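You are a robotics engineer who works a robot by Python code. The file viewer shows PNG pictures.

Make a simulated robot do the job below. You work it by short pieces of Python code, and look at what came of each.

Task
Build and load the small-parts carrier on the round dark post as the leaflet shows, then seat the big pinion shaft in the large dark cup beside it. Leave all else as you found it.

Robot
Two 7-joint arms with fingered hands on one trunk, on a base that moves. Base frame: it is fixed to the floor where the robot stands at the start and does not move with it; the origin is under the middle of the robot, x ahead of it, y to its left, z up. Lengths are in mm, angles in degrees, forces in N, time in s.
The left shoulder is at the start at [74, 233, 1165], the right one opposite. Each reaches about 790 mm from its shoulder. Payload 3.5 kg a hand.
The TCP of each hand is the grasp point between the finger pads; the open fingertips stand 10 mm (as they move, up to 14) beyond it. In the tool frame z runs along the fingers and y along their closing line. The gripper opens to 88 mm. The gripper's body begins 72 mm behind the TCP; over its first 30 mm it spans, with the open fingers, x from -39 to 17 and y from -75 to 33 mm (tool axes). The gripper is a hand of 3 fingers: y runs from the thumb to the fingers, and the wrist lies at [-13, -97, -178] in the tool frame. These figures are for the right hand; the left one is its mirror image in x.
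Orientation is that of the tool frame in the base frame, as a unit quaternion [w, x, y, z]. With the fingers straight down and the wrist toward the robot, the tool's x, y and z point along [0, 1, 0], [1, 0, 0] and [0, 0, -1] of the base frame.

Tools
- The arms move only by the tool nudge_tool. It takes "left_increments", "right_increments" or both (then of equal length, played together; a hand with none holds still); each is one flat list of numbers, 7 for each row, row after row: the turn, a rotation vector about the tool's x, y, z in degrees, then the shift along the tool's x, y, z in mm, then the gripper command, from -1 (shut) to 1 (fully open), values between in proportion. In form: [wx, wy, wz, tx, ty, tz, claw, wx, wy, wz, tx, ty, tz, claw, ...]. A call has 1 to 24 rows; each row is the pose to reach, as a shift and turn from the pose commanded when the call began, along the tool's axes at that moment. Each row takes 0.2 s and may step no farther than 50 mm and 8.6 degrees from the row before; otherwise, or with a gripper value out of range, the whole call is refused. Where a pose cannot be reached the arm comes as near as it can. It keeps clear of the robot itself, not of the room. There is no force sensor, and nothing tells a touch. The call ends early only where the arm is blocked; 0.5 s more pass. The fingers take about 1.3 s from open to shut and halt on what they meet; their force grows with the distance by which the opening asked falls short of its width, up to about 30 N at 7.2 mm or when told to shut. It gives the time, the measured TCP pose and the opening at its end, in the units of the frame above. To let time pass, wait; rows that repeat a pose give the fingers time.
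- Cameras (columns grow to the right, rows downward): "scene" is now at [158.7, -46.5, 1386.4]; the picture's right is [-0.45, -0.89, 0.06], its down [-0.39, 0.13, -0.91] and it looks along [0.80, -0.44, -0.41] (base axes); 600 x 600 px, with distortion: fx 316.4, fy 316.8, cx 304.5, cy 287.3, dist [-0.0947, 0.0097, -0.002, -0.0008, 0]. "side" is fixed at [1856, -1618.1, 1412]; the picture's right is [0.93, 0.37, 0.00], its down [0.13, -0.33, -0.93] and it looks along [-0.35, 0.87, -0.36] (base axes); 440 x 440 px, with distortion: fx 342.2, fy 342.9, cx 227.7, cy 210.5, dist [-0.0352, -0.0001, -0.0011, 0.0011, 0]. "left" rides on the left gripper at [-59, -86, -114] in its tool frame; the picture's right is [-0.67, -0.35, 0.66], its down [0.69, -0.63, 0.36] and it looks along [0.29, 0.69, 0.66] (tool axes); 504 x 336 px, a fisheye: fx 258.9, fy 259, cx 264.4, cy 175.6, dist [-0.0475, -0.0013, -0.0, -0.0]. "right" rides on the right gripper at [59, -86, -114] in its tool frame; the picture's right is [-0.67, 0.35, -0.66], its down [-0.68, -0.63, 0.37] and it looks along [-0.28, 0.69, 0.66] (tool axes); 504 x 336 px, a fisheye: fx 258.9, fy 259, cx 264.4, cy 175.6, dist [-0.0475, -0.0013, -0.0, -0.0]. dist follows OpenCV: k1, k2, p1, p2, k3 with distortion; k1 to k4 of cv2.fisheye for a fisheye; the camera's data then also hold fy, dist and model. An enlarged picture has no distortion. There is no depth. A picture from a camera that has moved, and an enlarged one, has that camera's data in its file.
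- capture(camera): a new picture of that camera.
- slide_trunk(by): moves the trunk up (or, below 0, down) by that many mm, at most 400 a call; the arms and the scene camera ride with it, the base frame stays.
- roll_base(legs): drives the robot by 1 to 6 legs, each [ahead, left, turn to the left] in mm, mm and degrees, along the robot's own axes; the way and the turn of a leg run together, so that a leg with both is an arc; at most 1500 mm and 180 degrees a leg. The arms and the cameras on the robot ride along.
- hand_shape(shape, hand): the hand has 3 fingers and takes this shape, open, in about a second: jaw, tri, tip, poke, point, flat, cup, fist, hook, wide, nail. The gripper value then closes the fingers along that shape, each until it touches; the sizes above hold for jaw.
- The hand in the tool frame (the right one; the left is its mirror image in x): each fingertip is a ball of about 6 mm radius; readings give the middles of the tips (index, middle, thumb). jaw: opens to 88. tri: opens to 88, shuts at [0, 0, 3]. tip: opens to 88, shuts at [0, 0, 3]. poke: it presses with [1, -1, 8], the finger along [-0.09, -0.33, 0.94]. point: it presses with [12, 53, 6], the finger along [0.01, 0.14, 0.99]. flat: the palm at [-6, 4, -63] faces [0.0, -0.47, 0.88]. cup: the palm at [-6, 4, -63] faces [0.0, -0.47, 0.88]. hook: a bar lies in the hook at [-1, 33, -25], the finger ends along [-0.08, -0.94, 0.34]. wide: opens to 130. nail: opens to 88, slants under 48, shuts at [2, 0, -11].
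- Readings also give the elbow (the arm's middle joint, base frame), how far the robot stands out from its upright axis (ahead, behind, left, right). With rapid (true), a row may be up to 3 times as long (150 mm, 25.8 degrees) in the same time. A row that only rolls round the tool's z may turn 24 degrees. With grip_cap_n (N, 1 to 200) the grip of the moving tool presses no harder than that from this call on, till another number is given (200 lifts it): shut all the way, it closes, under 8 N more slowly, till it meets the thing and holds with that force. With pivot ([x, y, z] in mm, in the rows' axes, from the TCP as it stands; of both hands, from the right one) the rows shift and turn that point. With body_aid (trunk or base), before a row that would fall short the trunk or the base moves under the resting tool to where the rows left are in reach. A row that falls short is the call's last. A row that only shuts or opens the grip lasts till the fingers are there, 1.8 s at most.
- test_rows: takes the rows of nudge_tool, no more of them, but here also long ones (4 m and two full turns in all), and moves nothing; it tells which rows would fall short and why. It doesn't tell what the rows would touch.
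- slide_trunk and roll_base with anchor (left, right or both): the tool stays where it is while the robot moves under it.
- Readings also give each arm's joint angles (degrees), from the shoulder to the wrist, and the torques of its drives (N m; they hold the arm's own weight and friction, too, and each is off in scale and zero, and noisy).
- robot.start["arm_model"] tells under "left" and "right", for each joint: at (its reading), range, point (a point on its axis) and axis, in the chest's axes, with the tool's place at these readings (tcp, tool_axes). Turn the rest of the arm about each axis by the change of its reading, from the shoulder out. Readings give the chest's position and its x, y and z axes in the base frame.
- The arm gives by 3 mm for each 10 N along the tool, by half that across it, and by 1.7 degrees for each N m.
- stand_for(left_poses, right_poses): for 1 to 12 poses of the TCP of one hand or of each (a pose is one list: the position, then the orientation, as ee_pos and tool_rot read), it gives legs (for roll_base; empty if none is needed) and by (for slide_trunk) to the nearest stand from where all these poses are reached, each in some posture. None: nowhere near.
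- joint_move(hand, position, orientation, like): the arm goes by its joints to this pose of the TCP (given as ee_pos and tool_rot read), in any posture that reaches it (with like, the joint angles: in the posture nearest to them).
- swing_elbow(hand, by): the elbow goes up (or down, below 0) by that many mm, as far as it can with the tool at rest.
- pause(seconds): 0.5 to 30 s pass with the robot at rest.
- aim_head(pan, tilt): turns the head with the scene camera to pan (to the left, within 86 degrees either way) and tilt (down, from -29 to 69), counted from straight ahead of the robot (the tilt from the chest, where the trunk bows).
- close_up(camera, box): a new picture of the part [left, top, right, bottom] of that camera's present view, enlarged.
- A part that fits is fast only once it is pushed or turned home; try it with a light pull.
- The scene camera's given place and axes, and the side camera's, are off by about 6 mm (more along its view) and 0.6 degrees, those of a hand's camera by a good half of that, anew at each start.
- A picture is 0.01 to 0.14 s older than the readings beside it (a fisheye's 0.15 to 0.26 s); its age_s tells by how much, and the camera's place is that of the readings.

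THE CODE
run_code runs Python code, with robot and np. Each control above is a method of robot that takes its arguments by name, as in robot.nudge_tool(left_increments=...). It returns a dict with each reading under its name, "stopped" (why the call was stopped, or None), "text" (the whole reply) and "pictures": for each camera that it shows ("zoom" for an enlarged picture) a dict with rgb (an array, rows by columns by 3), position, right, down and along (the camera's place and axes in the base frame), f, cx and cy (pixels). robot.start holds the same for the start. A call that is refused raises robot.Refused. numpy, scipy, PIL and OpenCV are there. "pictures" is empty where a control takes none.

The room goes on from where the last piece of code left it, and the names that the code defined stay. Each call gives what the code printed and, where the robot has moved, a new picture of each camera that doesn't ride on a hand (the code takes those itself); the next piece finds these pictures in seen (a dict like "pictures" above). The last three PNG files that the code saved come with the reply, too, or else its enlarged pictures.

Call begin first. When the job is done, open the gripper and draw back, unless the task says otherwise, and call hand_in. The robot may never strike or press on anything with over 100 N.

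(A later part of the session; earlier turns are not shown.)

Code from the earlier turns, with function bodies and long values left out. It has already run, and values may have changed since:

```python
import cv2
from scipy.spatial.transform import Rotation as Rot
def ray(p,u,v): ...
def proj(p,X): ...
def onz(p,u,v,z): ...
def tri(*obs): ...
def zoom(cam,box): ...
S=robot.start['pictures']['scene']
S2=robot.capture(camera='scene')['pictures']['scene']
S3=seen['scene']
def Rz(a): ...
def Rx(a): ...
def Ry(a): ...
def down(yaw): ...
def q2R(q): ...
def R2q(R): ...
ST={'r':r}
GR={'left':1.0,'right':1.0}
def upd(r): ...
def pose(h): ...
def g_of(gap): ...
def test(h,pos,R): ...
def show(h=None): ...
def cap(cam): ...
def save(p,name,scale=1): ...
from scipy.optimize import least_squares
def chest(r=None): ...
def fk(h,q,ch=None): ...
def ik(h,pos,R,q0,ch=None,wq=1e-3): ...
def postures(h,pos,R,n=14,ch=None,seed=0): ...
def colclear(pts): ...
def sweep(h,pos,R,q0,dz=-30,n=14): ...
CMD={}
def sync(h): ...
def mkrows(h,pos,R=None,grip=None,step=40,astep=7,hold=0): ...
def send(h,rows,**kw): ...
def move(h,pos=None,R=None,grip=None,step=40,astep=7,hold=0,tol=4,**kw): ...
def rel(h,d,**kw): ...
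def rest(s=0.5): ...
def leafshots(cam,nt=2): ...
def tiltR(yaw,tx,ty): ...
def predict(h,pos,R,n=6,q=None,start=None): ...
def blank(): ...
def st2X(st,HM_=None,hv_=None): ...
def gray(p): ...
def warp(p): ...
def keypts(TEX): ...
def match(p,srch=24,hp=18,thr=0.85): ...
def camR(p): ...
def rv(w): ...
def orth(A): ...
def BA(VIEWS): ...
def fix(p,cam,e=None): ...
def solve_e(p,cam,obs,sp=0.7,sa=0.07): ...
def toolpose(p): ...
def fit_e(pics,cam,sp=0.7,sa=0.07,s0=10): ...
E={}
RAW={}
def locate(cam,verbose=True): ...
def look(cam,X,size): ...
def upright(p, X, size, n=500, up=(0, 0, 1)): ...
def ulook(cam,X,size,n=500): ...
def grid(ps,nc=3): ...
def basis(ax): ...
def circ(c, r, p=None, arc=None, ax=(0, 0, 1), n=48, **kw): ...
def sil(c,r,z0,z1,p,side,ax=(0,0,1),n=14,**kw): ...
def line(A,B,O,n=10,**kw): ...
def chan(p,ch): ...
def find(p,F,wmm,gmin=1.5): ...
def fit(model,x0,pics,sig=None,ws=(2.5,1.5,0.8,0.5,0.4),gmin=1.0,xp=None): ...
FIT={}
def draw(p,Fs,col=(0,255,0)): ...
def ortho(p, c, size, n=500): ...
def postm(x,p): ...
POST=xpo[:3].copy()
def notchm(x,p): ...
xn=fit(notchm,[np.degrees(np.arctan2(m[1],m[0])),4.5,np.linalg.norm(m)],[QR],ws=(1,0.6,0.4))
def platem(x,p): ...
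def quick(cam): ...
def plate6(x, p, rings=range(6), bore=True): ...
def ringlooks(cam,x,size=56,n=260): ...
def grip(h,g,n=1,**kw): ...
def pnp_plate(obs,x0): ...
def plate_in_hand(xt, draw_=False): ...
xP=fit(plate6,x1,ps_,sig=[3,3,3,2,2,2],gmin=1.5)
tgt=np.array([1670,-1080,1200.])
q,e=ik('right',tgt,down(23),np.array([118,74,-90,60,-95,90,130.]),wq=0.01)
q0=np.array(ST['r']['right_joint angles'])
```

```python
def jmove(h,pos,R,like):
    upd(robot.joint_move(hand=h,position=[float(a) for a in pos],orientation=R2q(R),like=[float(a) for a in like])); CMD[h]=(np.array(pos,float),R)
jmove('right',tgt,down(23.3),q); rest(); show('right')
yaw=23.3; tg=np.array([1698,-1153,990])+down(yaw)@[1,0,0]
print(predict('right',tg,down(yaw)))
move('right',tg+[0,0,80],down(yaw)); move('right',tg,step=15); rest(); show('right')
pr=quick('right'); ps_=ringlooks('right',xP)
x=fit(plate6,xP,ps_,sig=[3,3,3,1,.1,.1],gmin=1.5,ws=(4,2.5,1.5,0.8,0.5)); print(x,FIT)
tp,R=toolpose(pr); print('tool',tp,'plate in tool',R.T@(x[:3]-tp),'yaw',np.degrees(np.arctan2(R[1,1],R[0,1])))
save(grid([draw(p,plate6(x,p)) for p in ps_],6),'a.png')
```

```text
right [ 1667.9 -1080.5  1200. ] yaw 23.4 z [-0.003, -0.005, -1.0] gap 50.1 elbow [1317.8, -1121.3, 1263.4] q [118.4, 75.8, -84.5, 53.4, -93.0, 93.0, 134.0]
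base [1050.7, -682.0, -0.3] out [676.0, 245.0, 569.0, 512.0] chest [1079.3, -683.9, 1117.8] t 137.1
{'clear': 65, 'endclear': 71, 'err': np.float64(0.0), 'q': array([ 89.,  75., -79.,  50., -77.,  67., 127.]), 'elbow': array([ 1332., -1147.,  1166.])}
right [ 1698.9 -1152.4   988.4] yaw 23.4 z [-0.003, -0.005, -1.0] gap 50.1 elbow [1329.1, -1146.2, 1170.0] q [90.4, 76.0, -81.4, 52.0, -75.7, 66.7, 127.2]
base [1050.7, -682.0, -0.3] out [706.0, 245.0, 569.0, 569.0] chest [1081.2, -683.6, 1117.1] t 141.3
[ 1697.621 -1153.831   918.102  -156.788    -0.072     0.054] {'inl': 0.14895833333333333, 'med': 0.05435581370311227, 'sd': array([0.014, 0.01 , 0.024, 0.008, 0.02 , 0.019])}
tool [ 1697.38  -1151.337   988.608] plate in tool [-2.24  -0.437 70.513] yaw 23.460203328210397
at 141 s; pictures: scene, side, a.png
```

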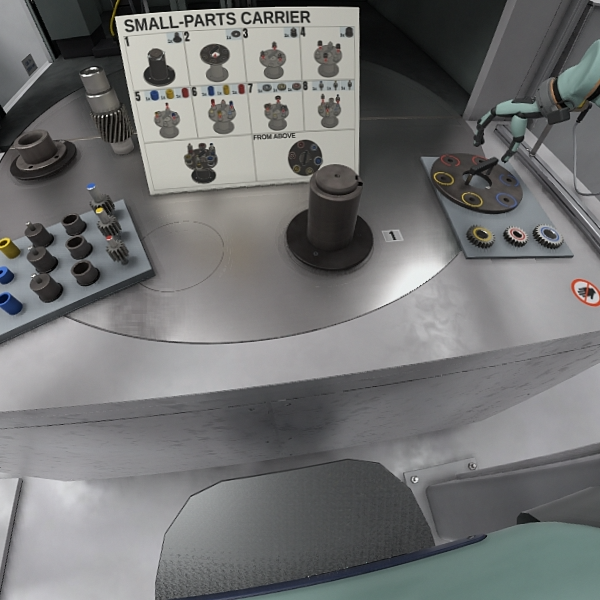

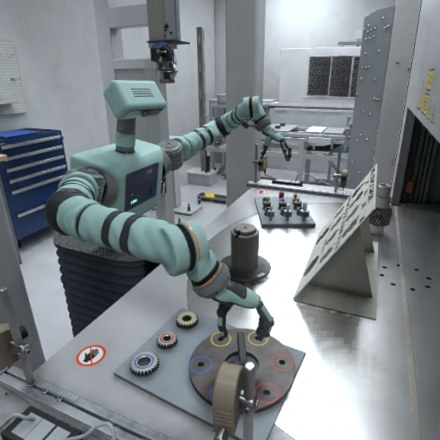

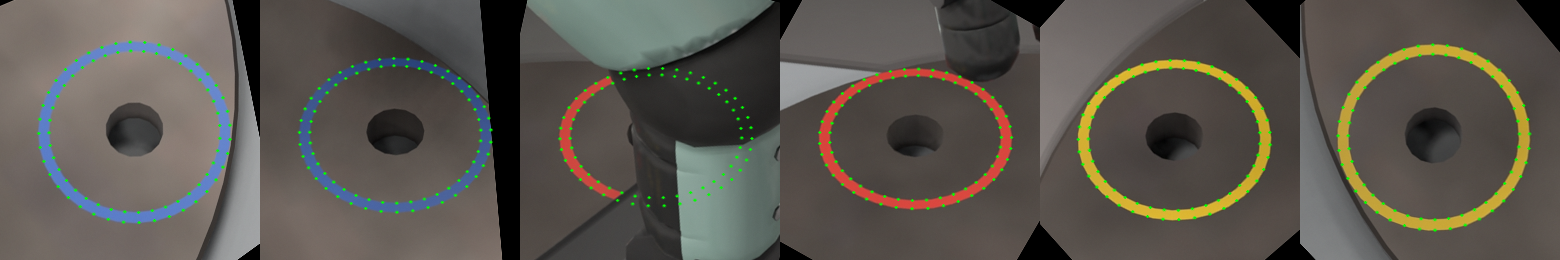

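```python
def relt(h,d,**kw): return move(h,CMD[h][0]+CMD[h][1]@np.array(d,float),**kw)
relt('right',[-1.2,0,37.5],step=10); grip('right',g_of(26),1)
ims=[]
def snap():
    rest(); quick('scene'); r=ST['r']; print(r['right_finger_gap'],r['right_fingertips']); ims.append(ulook('scene',[1698,-1153,965],110,450))
snap()
grip('right',-1,2,grip_cap_n=5); snap()
grip('right',-1,2,grip_cap_n=14); snap()
save(grid(ims,3),'a.png')
```

```text
26.4 [[4.6, 19.1, 3.5], [-8.9, 18.8, 2.7], [-0.3, -20.0, 2.0]]
10.6 [[4.8, 9.9, 2.9], [-8.9, 10.1, 3.3], [-0.4, -10.6, 2.2]]
9.2 [[5.8, 8.7, 3.0], [-8.5, 8.6, 3.8], [-0.6, -9.5, 2.6]]
at 148 s; pictures: scene, side, a.png
```

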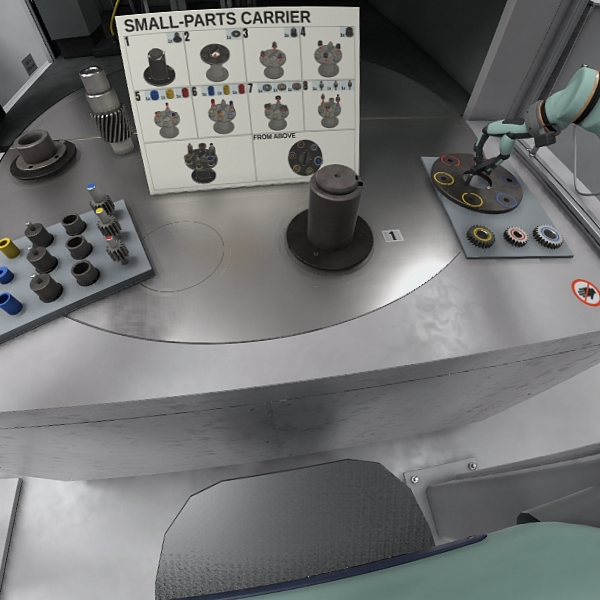

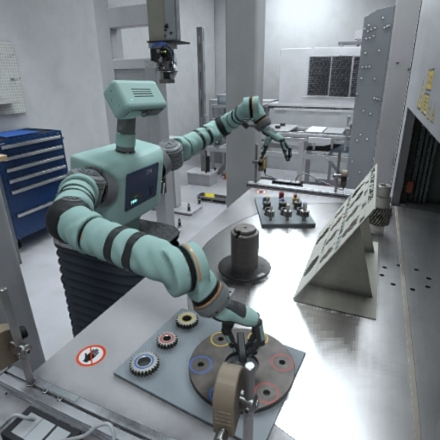

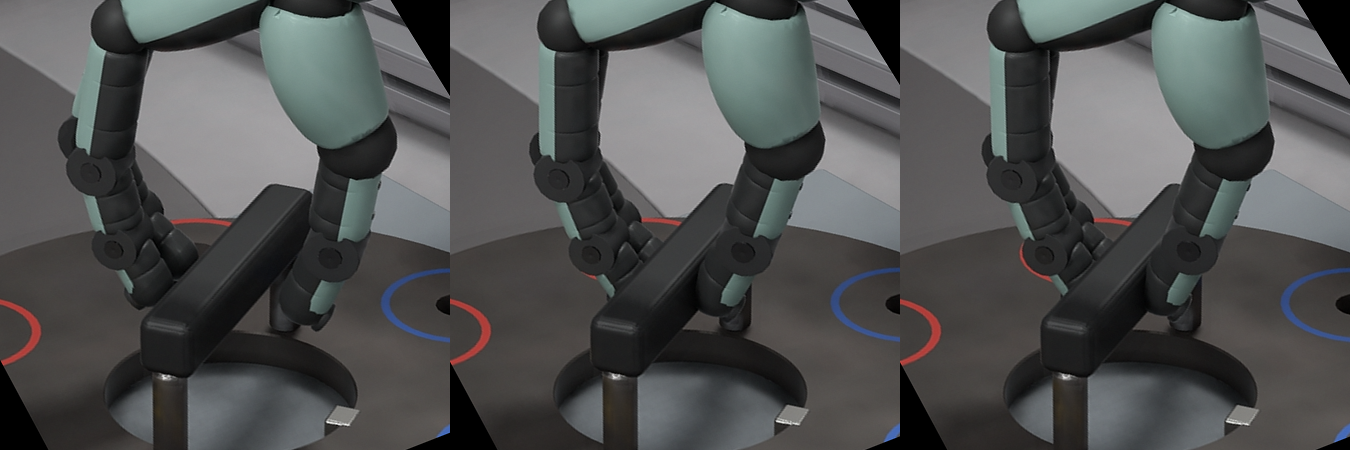

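```python
grip('right',g_of(28),1); relt('right',[0,0,8],step=4)
ims=[]
grip('right',-1,2,grip_cap_n=6); grip('right',-1,2,grip_cap_n=14); snap()
XT=(np.array([-1,-0.5,25.]),down(23.3).T@Rz(-156.7)); XT,x=plate_in_hand(XT)
rel('right',[0,0,8],step=2); snap(); XT,x=plate_in_hand(XT)
rest(6); snap(); XT,x=plate_in_hand(XT)
save(grid(ims,3),'b.png')
```

```text
3.1 [[5.1, 3.9, 2.9], [-8.3, 3.5, 2.6], [-0.2, -7.4, 1.0]]
plate [ 1699.28 -1153.71   914.87  -155.77    -1.95    -0.28] in tool [-0.09  0.17 25.39] n [ 0.033  0.005 -0.999] key [-0.012 -1.    -0.005] inl 0.01 med 0.15 gap 3.1
1.0 [[5.0, 1.1, 2.7], [-8.9, 2.5, 2.0], [0.2, -6.8, 0.6]]
plate [ 1695.69 -1153.74   926.85  -153.32     0.9     -0.09] in tool [ 0.62 -1.76 24.44] n [-0.014 -0.012 -1.   ] key [-0.054 -0.998  0.012] inl 0.01 med 0.27 gap 1.0
1.0 [[6.2, 1.4, 3.0], [-8.9, 2.5, 2.0], [0.2, -6.8, 0.6]]
plate [ 1693.01 -1153.13   928.67  -150.84     1.81    -3.89] in tool [ 2.22 -3.89 22.64] n [-0.002 -0.079 -0.997] key [-0.098 -0.992  0.079] inl 0.04 med 0.08 gap 1.0
at 162 s; pictures: scene, side, a.png, b.png
```

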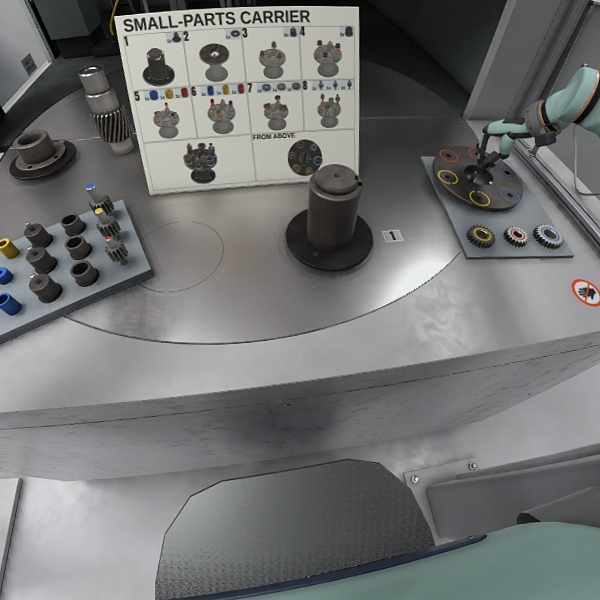

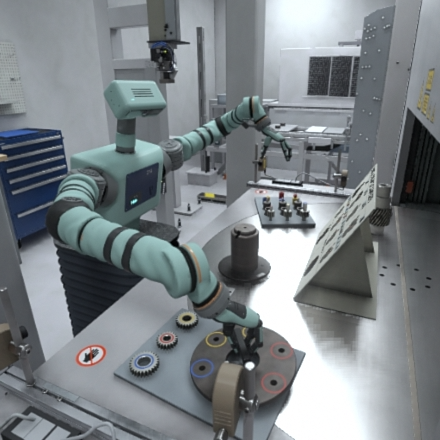

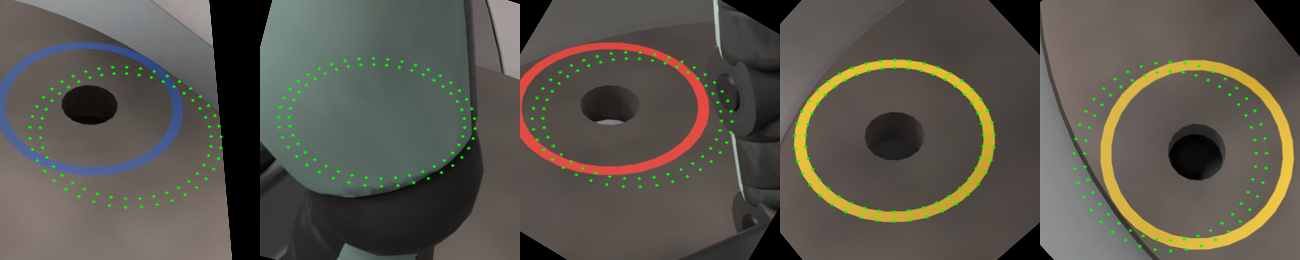

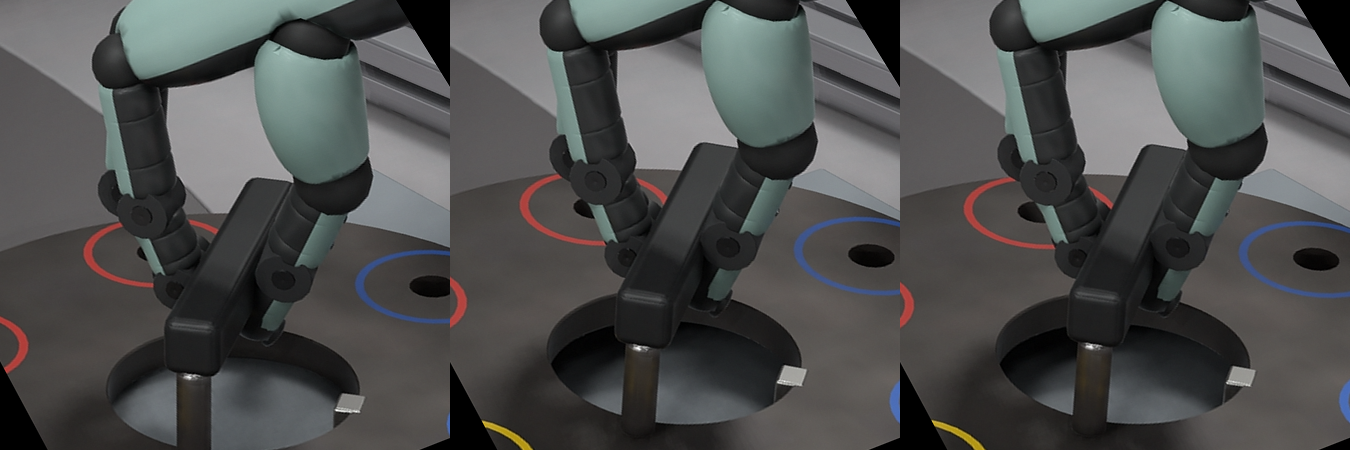

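```python
def colmask(p,col):
    hsv=cv2.cvtColor(np.ascontiguousarray(p['rgb']),cv2.COLOR_RGB2HSV).astype(int); h,s,v=hsv[...,0],hsv[...,1],hsv[...,2]
    if col=='B': return (h>100)&(h<125)&(s>75)&(v>35)
    if col=='R': return ((h<7)|(h>172))&(s>100)&(v>50)
    return (h>17)&(h<34)&(s>110)&(v>60)
def rays(p,uv):
    uv=np.array(uv,float); f=p['f']; fy=p.get('fy',f); K=np.array([[f,0,p['cx']],[0,fy,p['cy']],[0,0,1.]])
    if 'dist' not in p: xy=(uv-[p['cx'],p['cy']])/[f,fy]
    elif p['model']=='radial': xy=cv2.undistortPoints(uv[None],K,np.array(p['dist'],float))[:,0]
    else: xy=cv2.fisheye.undistortPoints(uv[None],K,np.array(p['dist'],float)[:4].reshape(4,1))[0]
    return np.c_[xy,np.ones(len(xy))]@camR(p).T
def plate_coarse(p,x0,dy=(0,-12,12)):
    D=[];K_=[]
    for col,ks in(('B',(0,1)),('R',(2,3)),('Y',(4,5))):
        v,u=np.nonzero(colmask(p,col))
        if len(u)==0: continue
        d=rays(p,np.c_[u,v]); X=p['position']+d*((x0[2]-p['position'][2])/d[:,2])[:,None]
        d=d[(np.linalg.norm(X-x0[:3],axis=1)<120)&(d[:,2]<0)]; d=d[::max(1,len(d)//150)]; D.append(d); K_+=[ks]*len(d)
    D=np.vstack(D);K_=np.radians(60*np.array(K_))
    def f(x):
        R=rv([x[4],x[5],0])@Rz(x[3]); o=R.T@(p['position']-x[:3]); d=D@R; X=o+d*(-o[2]/d[:,2])[:,None]
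        r_=np.hypot(X[:,:1]-76*np.cos(K_),X[:,1:2]-76*np.sin(K_)).min(1)-19.6
        return np.r_[r_,(x-x0)*[.1,.1,.3,.05,.3,.3]]
    best=min((least_squares(f,np.array(x0)+[0,0,0,a,0,0],loss='soft_l1',f_scale=1.5) for a in dy),key=lambda s:s.cost)
    return least_squares(f,best.x,loss='cauchy',f_scale=1.5).x
def plate_in_hand(xt,loc=False):
    pr=locate('right') if loc else quick('right'); tp,R=toolpose(pr); Rp=R@xt[1]
    yaw=np.degrees(np.arctan2(Rp[1,0],Rp[0,0])); w=Rot.from_matrix(Rp@Rz(yaw).T).as_rotvec(degrees=True)
    x0=plate_coarse(pr,np.r_[tp+R@xt[0],yaw,w[:2]]); ps=ringlooks('right',x0)
    x=fit(plate6,x0,ps,sig=[3,3,3,2,2,2],gmin=1.5,ws=(2,1.2,0.8,0.5))
    Rp=rv([x[4],x[5],0])@Rz(x[3]); out=(R.T@(x[:3]-tp),R.T@Rp)
    print('plate',np.round(x,2),'in tool',np.round(out[0],2),'n',np.round(out[1][:,2],3),'key',np.round(out[1][:,0],3),'inl %.2f med %.2f'%(FIT['inl']*6,FIT['med']),'gap',ST['r']['right_finger_gap'])
    save(grid([draw(p,plate6(x,p)) for p in ps],5),'a.png')
    return out,x
XT,x=plate_in_hand(XT)
rel('right',[0,0,6],step=3); rel('right',[-12,12,0],step=12); rel('right',[12,-12,0],step=12); rest(3); XT,x=plate_in_hand(XT); print(ST['r']['right_fingertips'])
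```

```text
plate [ 1698.59 -1153.09   929.18  -146.56     1.81    -3.93] in tool [ 0.03  1.25 22.1 ] n [-0.002 -0.079 -0.997] key [-0.172 -0.982  0.078] inl 0.80 med 0.06 gap 1.0
plate [ 1695.98 -1150.3    935.72  -150.97     3.84    -3.26] in tool [ 0.91  0.41 22.57] n [-0.034 -0.079 -0.996] key [-0.097 -0.992  0.082] inl 0.78 med 0.06 gap 0.1
[[5.0, 2.0, 3.1], [-8.7, 3.5, 2.9], [1.1, -8.6, 2.2]]
at 168 s; pictures: scene, side, a.png
```

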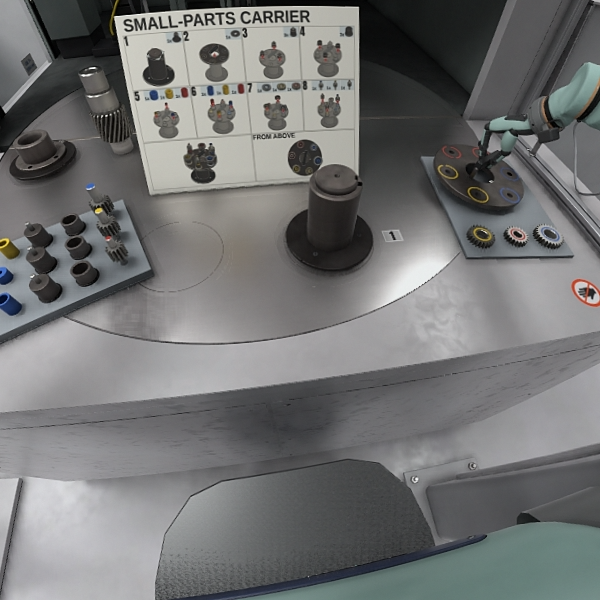

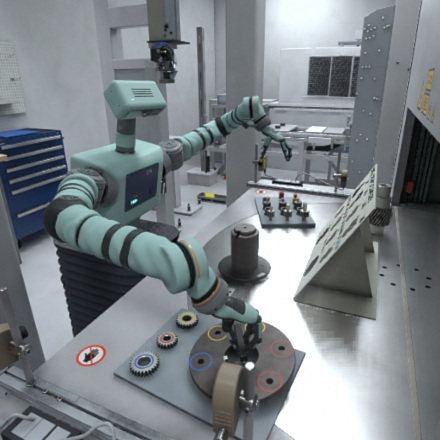

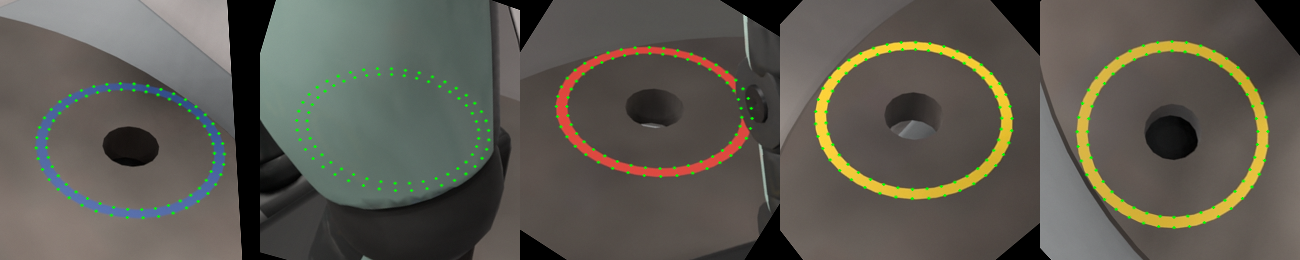

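```python
rel('right',[0,0,-17.5],step=3); grip('right',g_of(30),2); rest(); XT,x=plate_in_hand(XT)
def yaw_of(R): return np.degrees(np.arctan2(R[1,1],R[0,1]))
tp,R=toolpose(fix(RAW['right'],'right')); yaw=x[3]+180
want=x[:3]+down(yaw)@[1,0.3,-32.5]
move('right',CMD['right'][0]+want-tp,down(yaw+yaw_of(CMD['right'][1])-yaw_of(R)),step=5); rest()
XT=(np.array([-1,-0.3,32.5]),down(0).T@Rz(180)); XT,x=plate_in_hand(XT)
grip('right',-1,2,grip_cap_n=6); grip('right',-1,2,grip_cap_n=15); rest(); XT,x=plate_in_hand(XT)
rel('right',[0,0,9],step=2); rest(); XT,x=plate_in_hand(XT)
rest(8); XT,x=plate_in_hand(XT)
rel('right',[-12,12,0],step=12); rel('right',[12,-12,0],step=12); rest(3); XT,x=plate_in_hand(XT); print(ST['r']['right_fingertips'])
```

```text
plate [ 1693.37 -1151.89   917.96  -147.32    -0.02     0.01] in tool [ 1.5  -3.26 21.62] n [ 0.005 -0.    -1.   ] key [-0.16  -0.987 -0.001] inl 0.80 med 0.06 gap 30.3
plate [ 1694.46 -1153.7    918.85  -147.31    -0.04     0.02] in tool [-1.37 -0.84 33.91] n [ 0.002  0.004 -1.   ] key [ 0.002 -1.    -0.004] inl 0.70 med 0.06 gap 30.3
plate [ 1694.44 -1153.73   918.9   -147.32    -0.05    -0.02] in tool [-1.38 -1.05 33.71] n [ 0.002  0.004 -1.   ] key [ 0.003 -1.    -0.004] inl 0.74 med 0.06 gap 8.3
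plate [ 1695.59 -1153.43   919.43  -147.9      0.02    -0.01] in tool [-0.76 -0.62 40.27] n [ 0.003  0.005 -1.   ] key [ 0.014 -1.    -0.004] inl 0.79 med 0.05 gap 5.3
plate [ 1689.32 -1157.82   918.94  -149.08     0.04     0.14] in tool [-4.73 -9.53 44.78] n [ 0.001  0.006 -1.   ] key [ 0.033 -0.999 -0.006] inl 0.79 med 0.07 gap 0.8
plate [ 1683.97 -1160.61   917.87  -149.33    -0.04     0.01] in tool [ -2.05 -13.8   43.01] n [ 0.002  0.003 -1.   ] key [ 0.037 -0.999 -0.003] inl 0.83 med 0.07 gap 0.0
[[4.7, -4.4, 0.6], [-8.8, -1.4, 1.5], [-1.5, 7.1, -1.8]]
at 192 s; pictures: scene, side, a.png
```

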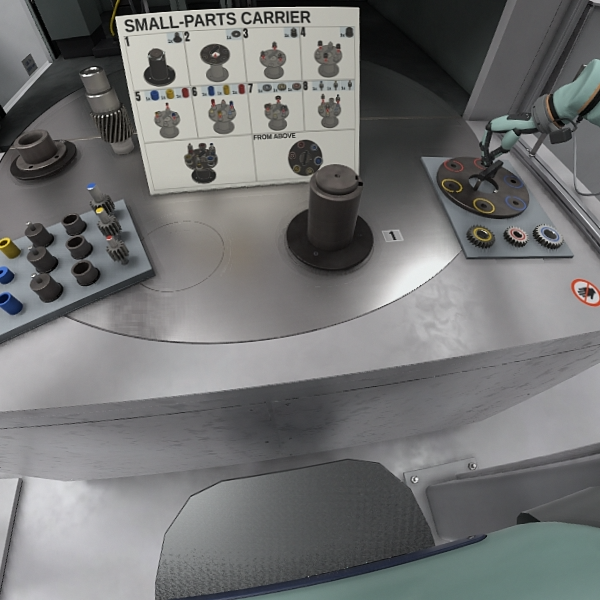

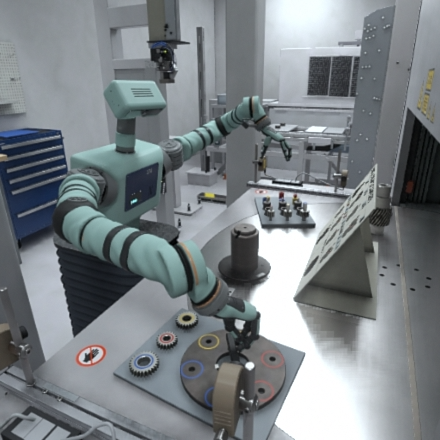

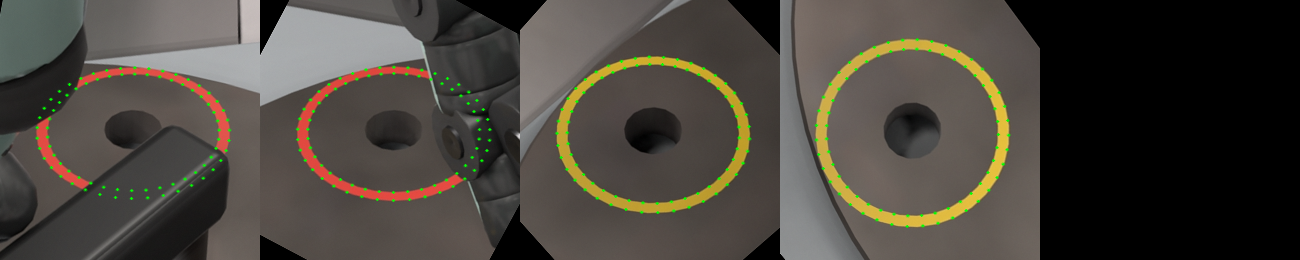

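```python
rel('right',[0,0,20],step=10); grip('right',g_of(40),2); rest()
XT=(XT[0]+[0,0,20],XT[1]); XT,x=plate_in_hand(XT)
def servo_plate(z):
    global XT,x
    tp,R=toolpose(fix(RAW['right'],'right')); yaw=x[3]+180
    want=x[:3]+down(yaw)@[1,0.5,-z]
    move('right',CMD['right'][0]+want-tp,down(yaw+yaw_of(CMD['right'][1])-yaw_of(R)),step=8); rest()
    XT=(np.array([-1,-0.5,z]),down(0).T@Rz(180)); XT,x=plate_in_hand(XT)
servo_plate(58); servo_plate(22)
grip('right',-1,2,grip_cap_n=6); grip('right',-1,2,grip_cap_n=14); rest(); XT,x=plate_in_hand(XT); print(ST['r']['right_fingertips'])
rel('right',[0,0,12],step=2); rest(3); XT,x=plate_in_hand(XT); print(ST['r']['right_fingertips'])
```

```text
plate [ 1683.49 -1161.71   919.8   -149.31    -0.08    -0.03] in tool [ -1.48 -13.39  61.92] n [ 0.002  0.004 -1.   ] key [ 0.037 -0.999 -0.004] inl 0.89 med 0.07 gap 22.0
plate [ 1682.87 -1162.4    918.68  -149.34    -0.13     0.12] in tool [-3.25 -0.7  58.28] n [ 0.003  0.001 -1.   ] key [-0.003 -1.    -0.001] inl 0.84 med 0.06 gap 37.9
plate [ 1684.06 -1160.93   918.17  -149.39     0.01     0.03] in tool [ 0.28 -0.28 21.65] n [ 0.003  0.001 -1.   ] key [-0.004 -1.    -0.001] inl 0.71 med 0.06 gap 37.9
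plate [ 1682.53 -1160.56   918.05  -146.95    -0.09    -0.06] in tool [ 2.2  -1.08 18.7 ] n [ 0.004 -0.    -1.   ] key [-0.046 -0.999 -0.   ] inl 0.78 med 0.06 gap 0.2
[[8.3, 0.4, 3.0], [-8.7, 1.6, 0.6], [0.0, -5.5, 1.0]]
plate [ 1682.01 -1158.81   936.76  -134.43    -3.74    -3.21] in tool [ 1.69 -1.35 17.14] n [ 0.088 -0.015 -0.996] key [-0.259 -0.966 -0.008] inl 0.80 med 0.06 gap 0.2
[[6.3, 1.3, 2.2], [-9.9, -0.5, -0.2], [-0.1, -4.3, 1.2]]
at 213 s; pictures: scene, side, a.png
```

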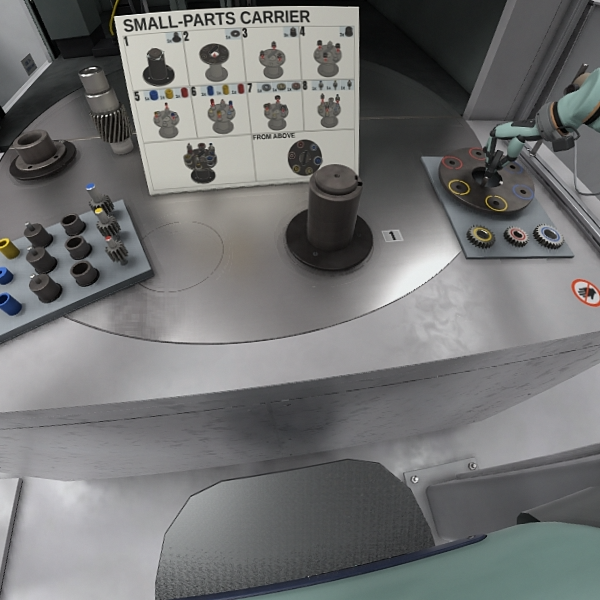

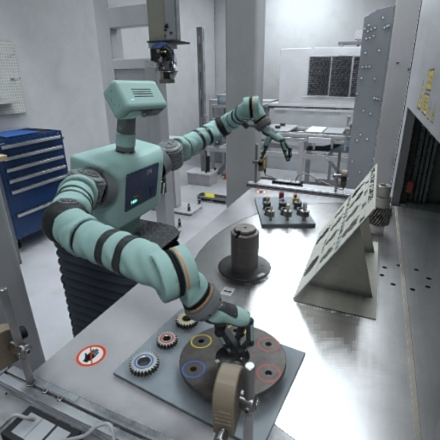

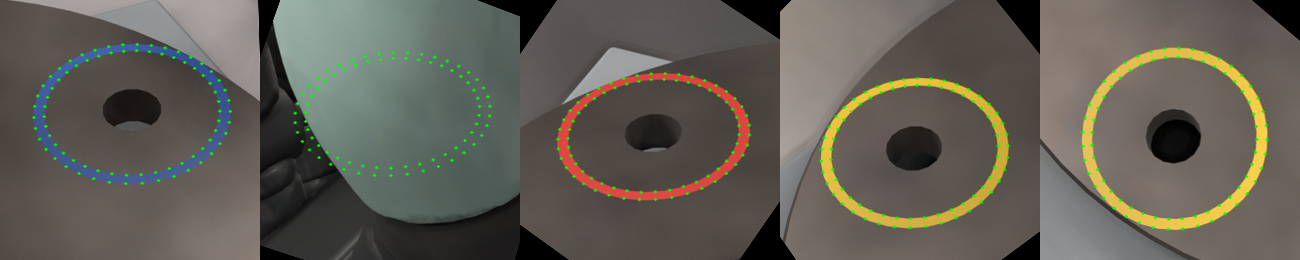

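```python
def plate_to(x,c,yaw,frac=1,**kw):
    # move the hand so that the plate, now at x, comes level to centre c and key direction yaw
    Rp=rv([x[4],x[5],0])@Rz(x[3]); dR=Rz(yaw)@Rp.T
    tp,R=toolpose(fix(RAW['right'],'right',E['right']))
    new=np.array(c,float)+dR@(tp-x[:3]); p0,R0=CMD['right']
    return move('right',p0+new-tp,dR@R0,**kw)
plate_to(x,[1684,-1158,942],x[3],step=3,astep=1); rest(2); XT,x=plate_in_hand(XT)
rel('right',[-12,12,0],step=6); rel('right',[12,-12,0],step=6); rest(4); XT,x=plate_in_hand(XT); print(ST['r']['right_fingertips']); show('right')
quick('scene'); save(grid([ulook('scene',x[:3]+[0,0,40],110,450),ulook('right',CMD['right'][0]-[0,0,-5],80,450)],2),'b.png')
```

```text
plate [ 1687.07 -1158.61   940.06  -134.78    -1.93    -1.56] in tool [ 0.72 -1.15 17.06] n [ 0.127 -0.021 -0.992] key [-0.252 -0.968 -0.012] inl 0.80 med 0.06 gap 0.2
plate [ 1684.38 -1160.32   940.76  -134.26    -2.17    -1.56] in tool [ 0.57 -1.01 17.11] n [ 0.132 -0.02  -0.991] key [-0.261 -0.965 -0.015] inl 0.80 med 0.06 gap 0.2
[[6.3, 1.3, 2.2], [-8.9, -1.3, 0.7], [-0.1, -4.3, 1.2]]
right [ 1687.6 -1160.9   958.2] yaw 30.5 z [-0.057, 0.065, -0.996] gap 0.2 elbow [1341.3, -1139.3, 1147.2] q [85.6, 71.4, -78.2, 40.1, -70.5, 77.0, 108.8]
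base [1050.7, -682.0, -0.3] out [680.0, 244.0, 568.0, 601.0] chest [1082.8, -683.9, 1116.3] t 222.3
at 222 s; pictures: scene, side, a.png, b.png
```

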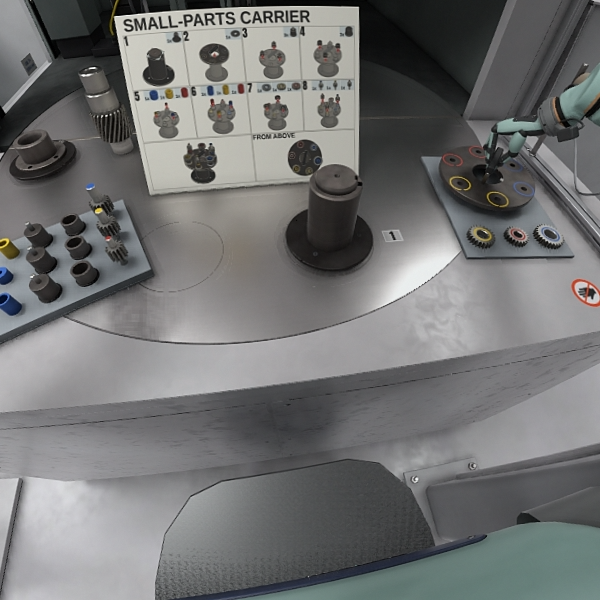

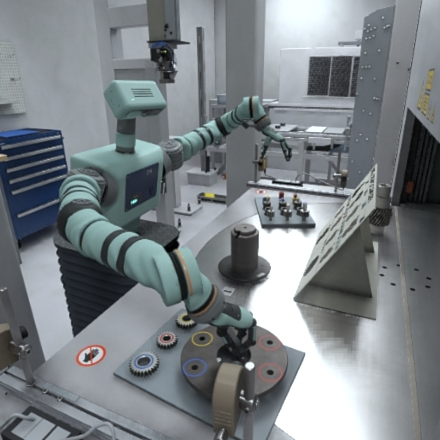

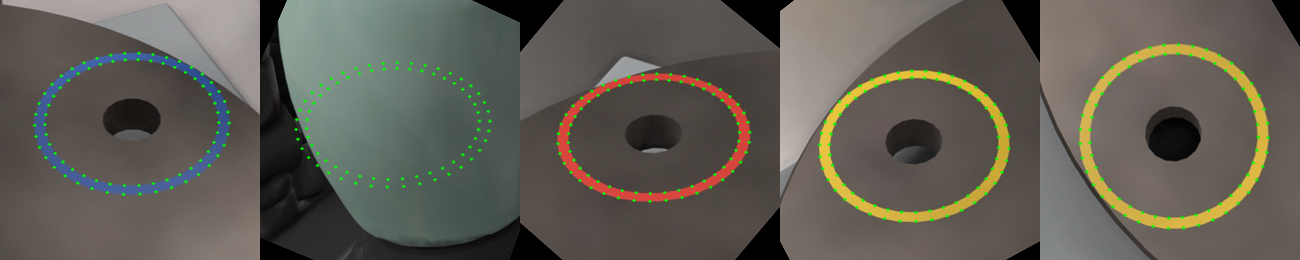

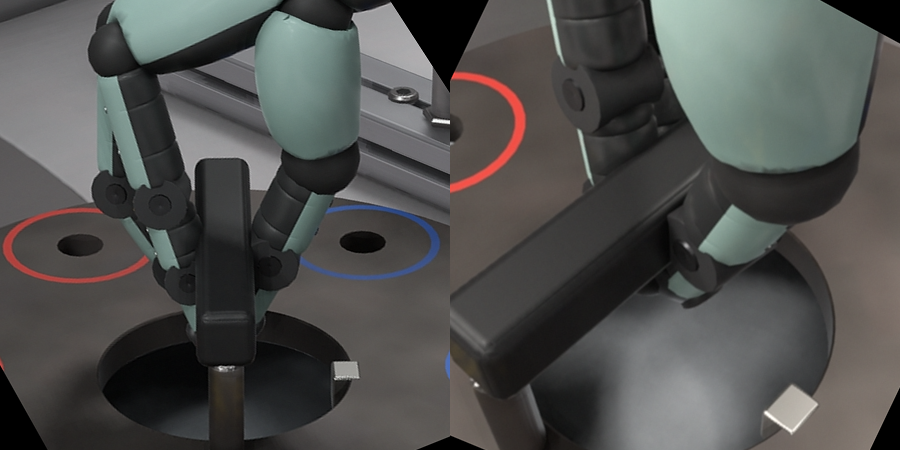

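```python
def smooth(h,pos,R=None,n=24):
    p0,R0=CMD[h]; R=R0 if R is None else R
    d=R0.T@(np.array(pos,float)-p0); w=Rot.from_matrix(R0.T@R).as_rotvec(degrees=True)
    s=0.5-0.5*np.cos(np.pi*np.arange(1,n+1)/n)
    return send(h,[[*(w*k),*(d*k),GR[h]] for k in s])
p0,R0=CMD['right']; dy=-105.2-x[3]
goal=np.array([POST[0],POST[1],1068])+Rz(dy)@(p0-x[:3])
up=np.array([p0[0],p0[1]+20,goal[2]])
a=predict('right',up,R0); print(a); print(predict('right',goal,Rz(dy)@R0,q=a['q'],start=(up,R0)))
smooth('right',up,n=20); XT,x=plate_in_hand(XT)
```

```text
{'clear': 86, 'endclear': 100, 'err': np.float64(0.0), 'q': array([103.,  70., -83.,  33., -79.,  93., 108.]), 'elbow': array([ 1357., -1116.,  1204.])}
{'clear': 65, 'endclear': 108, 'err': np.float64(0.1), 'q': array([107.,  68., -77.,  94., -81.,  72., 150.]), 'elbow': array([ 1361., -1102.,  1224.])}
plate [ 1684.96 -1140.99  1067.5   -134.26    -2.75    -1.86] in tool [ 0.35 -0.95 17.06] n [ 0.141 -0.02  -0.99 ] key [-0.262 -0.965 -0.017] inl 0.80 med 0.06 gap 0.2
at 227 s; pictures: scene, side, a.png
```

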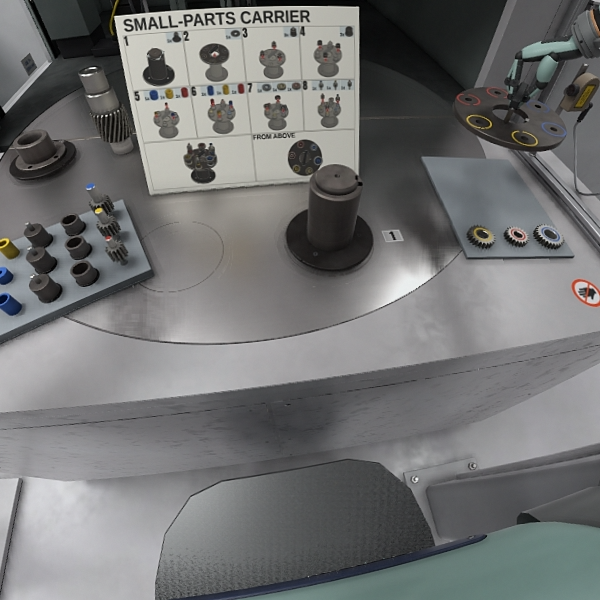

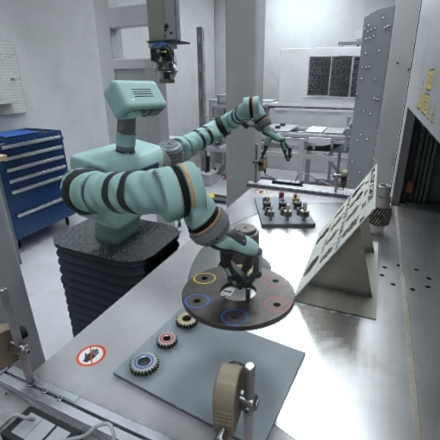

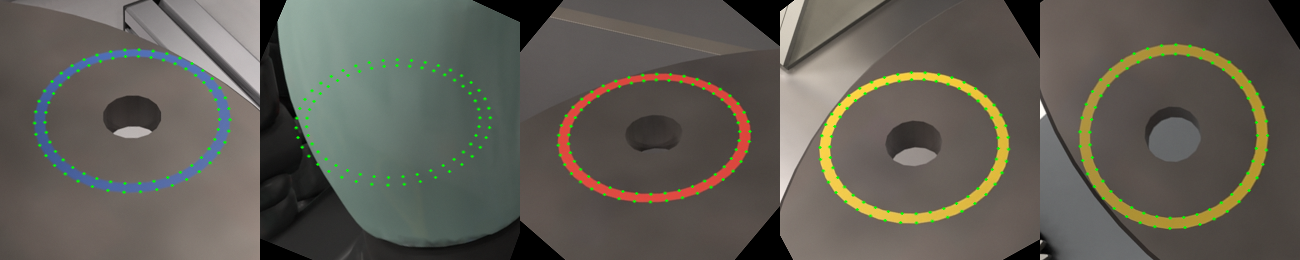

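```python
p0,R0=CMD['right']; mid=(p0+goal)/2+[10,0,0]
smooth('right',mid,Rz(dy/2)@R0,n=20); smooth('right',goal,Rz(dy)@R0,n=20); rest(1); show('right')
XT,x=plate_in_hand(XT,loc=True); print(POST)
locate('scene'); quick('side')
save(grid([ulook('scene',POST+[0,0,25],230,600),ulook('right',POST+[0,0,20],110,600)],2),'b.png')
```

```text
right [1587.7 -808.2 1083.3] yaw 59.4 z [-0.083, 0.029, -0.996] gap 0.2 elbow [1357.1, -1104.0, 1229.0] q [107.3, 68.2, -76.7, 94.5, -81.6, 71.7, 150.5]
base [1050.7, -682.0, -0.3] out [575.0, 244.0, 570.0, 488.0] chest [1081.3, -683.1, 1118.6] t 237.8
loc right [-0.88 -0.52 -0.03  0.12  0.   -0.03] n 91 res 0.06
plate [1586.28 -807.62 1067.32 -106.82   -1.9    -5.58] in tool [-0.63 -0.42 16.81] n [ 0.186 -0.04  -0.982] key [-0.238 -0.971 -0.006] inl 0.80 med 0.06 gap 0.2
[1584.503 -808.163 1030.968]
loc scene [ 1.09  0.74  0.02 -0.04  0.04 -0.06] n 154 res 0.03
at 238 s; pictures: scene, side, a.png, b.png
```

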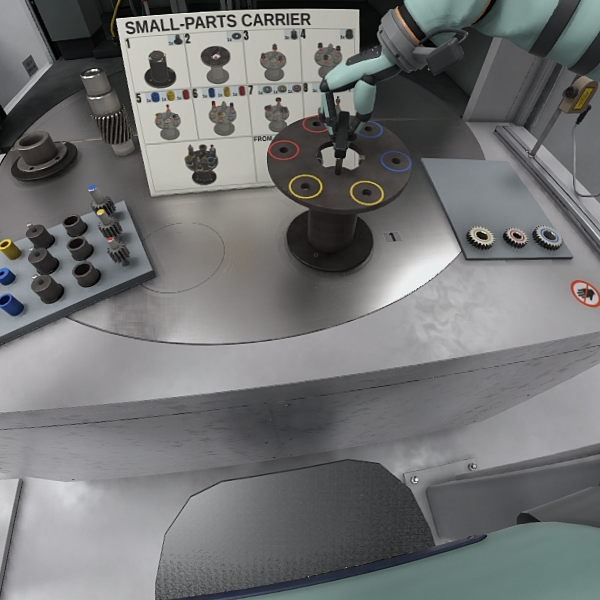

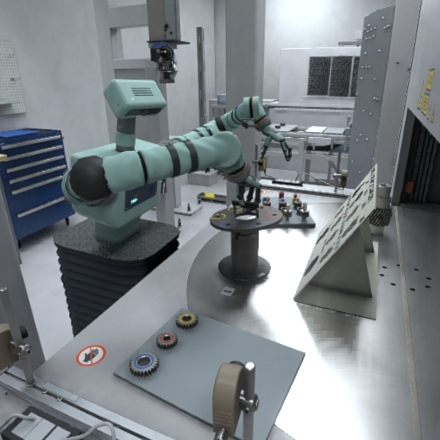

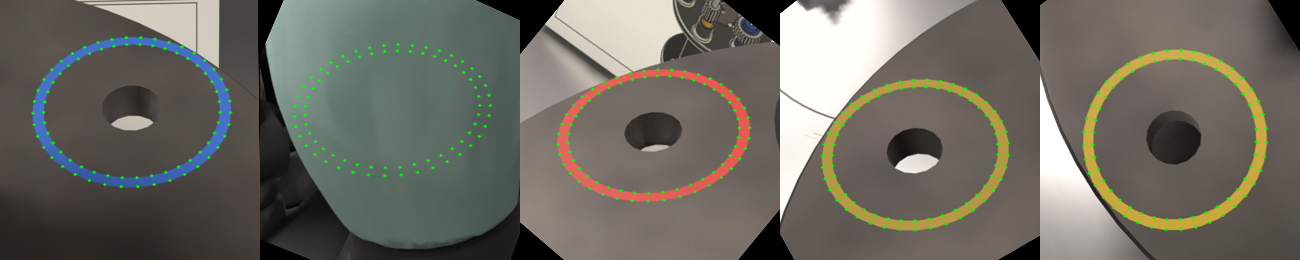

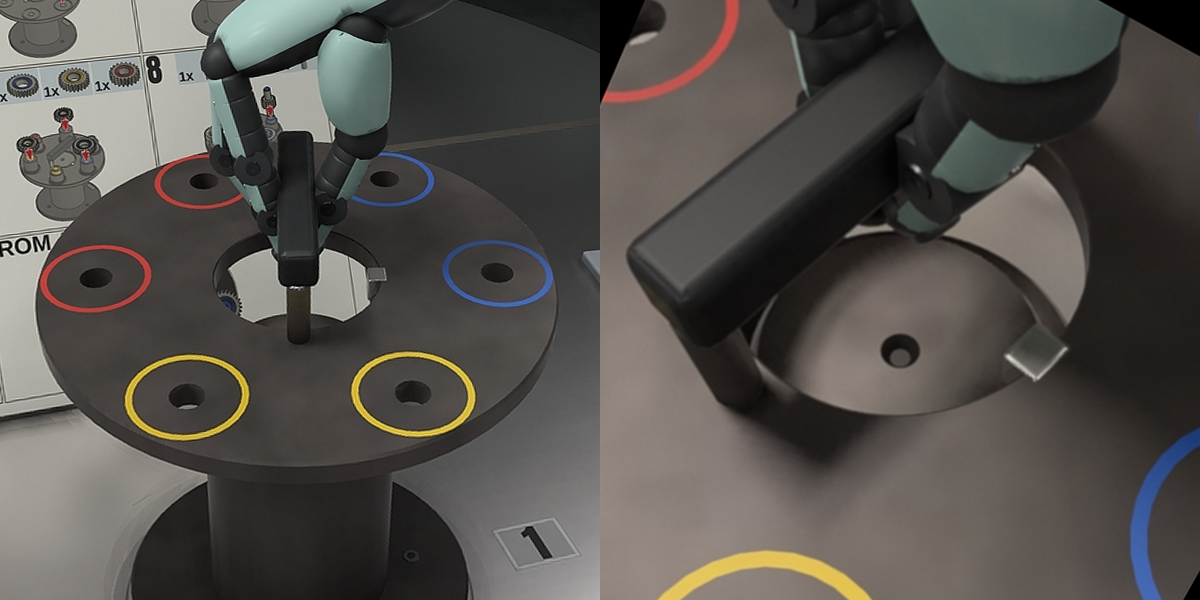

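```python
plate_to(x,[POST[0],POST[1],1049],-105.2,step=2,astep=0.6); rest(1); show('right')
XT,x=plate_in_hand(XT,loc=True)
Z=ulook('right',POST+[0,0,5],90,600)
def postm2(y,p): return [circ(y,3.83,n=24),circ(y,28.6,p,(120,240),n=30)]
y=fit(postm2,POST,[Z],sig=[2,2,0.05],ws=(1.5,0.8,0.5)); print('post seen',y,FIT)
save(draw(Z,postm2(y,Z)+notchm(xn,Z)),'b.png')
```

```text
right [1588.5 -809.2 1066.6] yaw 61.6 z [-0.178, 0.058, -0.982] gap 0.2 elbow [1367.0, -1101.0, 1213.5] q [104.1, 66.4, -76.3, 90.2, -77.1, 74.3, 144.5]
base [1050.7, -682.0, -0.3] out [588.0, 244.0, 570.0, 485.0] chest [1081.4, -683.1, 1118.6] t 241.5
loc right [ 0.44 -0.55 -0.09  0.05  0.05  0.04] n 104 res 0.13
plate [1586.4  -809.74 1049.65 -104.56   -0.43   -2.27] in tool [-1.64 -0.25 16.67] n [ 0.222 -0.045 -0.974] key [-0.243 -0.97  -0.01 ] inl 0.80 med 0.06 gap 0.2
post seen [1585.12  -807.828 1030.983] {'inl': 0.6666666666666666, 'med': 0.05882981940171081, 'sd': array([0.041, 0.038, 0.049])}
at 241 s; pictures: scene, side, a.png, b.png
```

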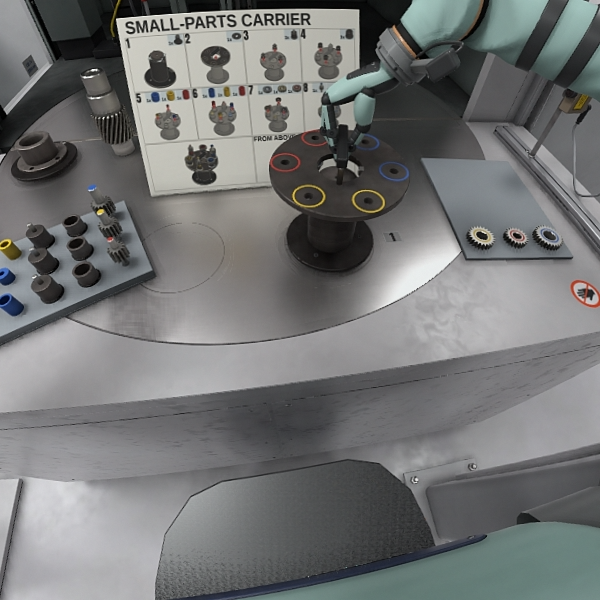

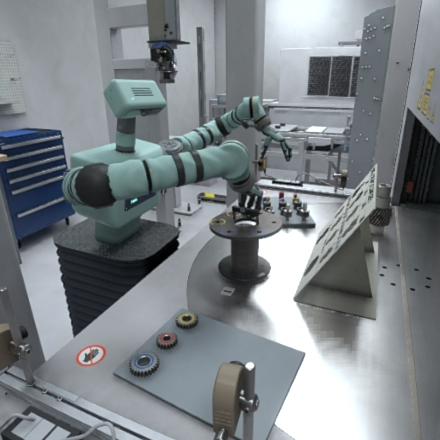

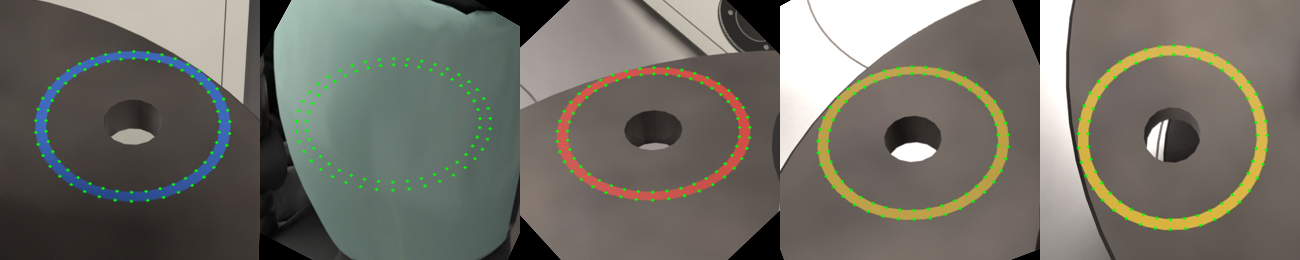

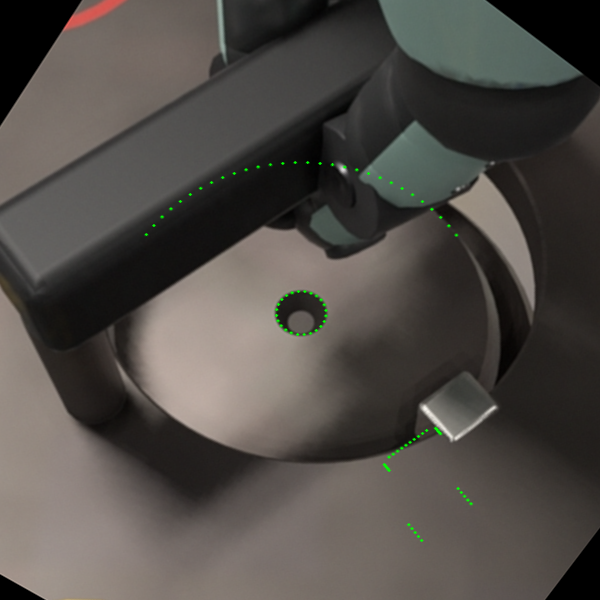

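```python
def shift(h,d,dyaw=0,about=None,**kw):
    p0,R0=CMD[h]; about=p0 if about is None else np.array(about,float)
    return move(h,about+Rz(dyaw)@(p0-about)+np.array(d,float),Rz(dyaw)@R0,**kw)
shift('right',[-2.0,1.8,-4.5],-0.6,x[:3],step=1.5); rest(0.5)
XT,x=plate_in_hand(XT,loc=True)
Z=ulook('right',POST+[0,0,5],90,600)
y=fit(lambda y,p:[circ(y,3.83,n=24)],POST,[Z],sig=[2,2,0.02],ws=(1.5,0.8,0.5)); print('post seen',y,FIT)
save(draw(Z,notchm(xn,Z)),'a.png')
```

```text
loc right [-0.18 -1.41  0.55  0.05  0.06  0.01] n 101 res 0.12
plate [1583.6  -807.36 1045.08 -105.46   -0.66   -2.6 ] in tool [-1.68 -0.25 16.67] n [ 0.228 -0.045 -0.973] key [-0.236 -0.972 -0.01 ] inl 0.80 med 0.06 gap 0.2
post seen [1585.031 -807.99  1030.969] {'inl': 1.0, 'med': 0.06479563291435667, 'sd': array([0.042, 0.043, 0.02 ])}
at 243 s; pictures: scene, side, a.png
```

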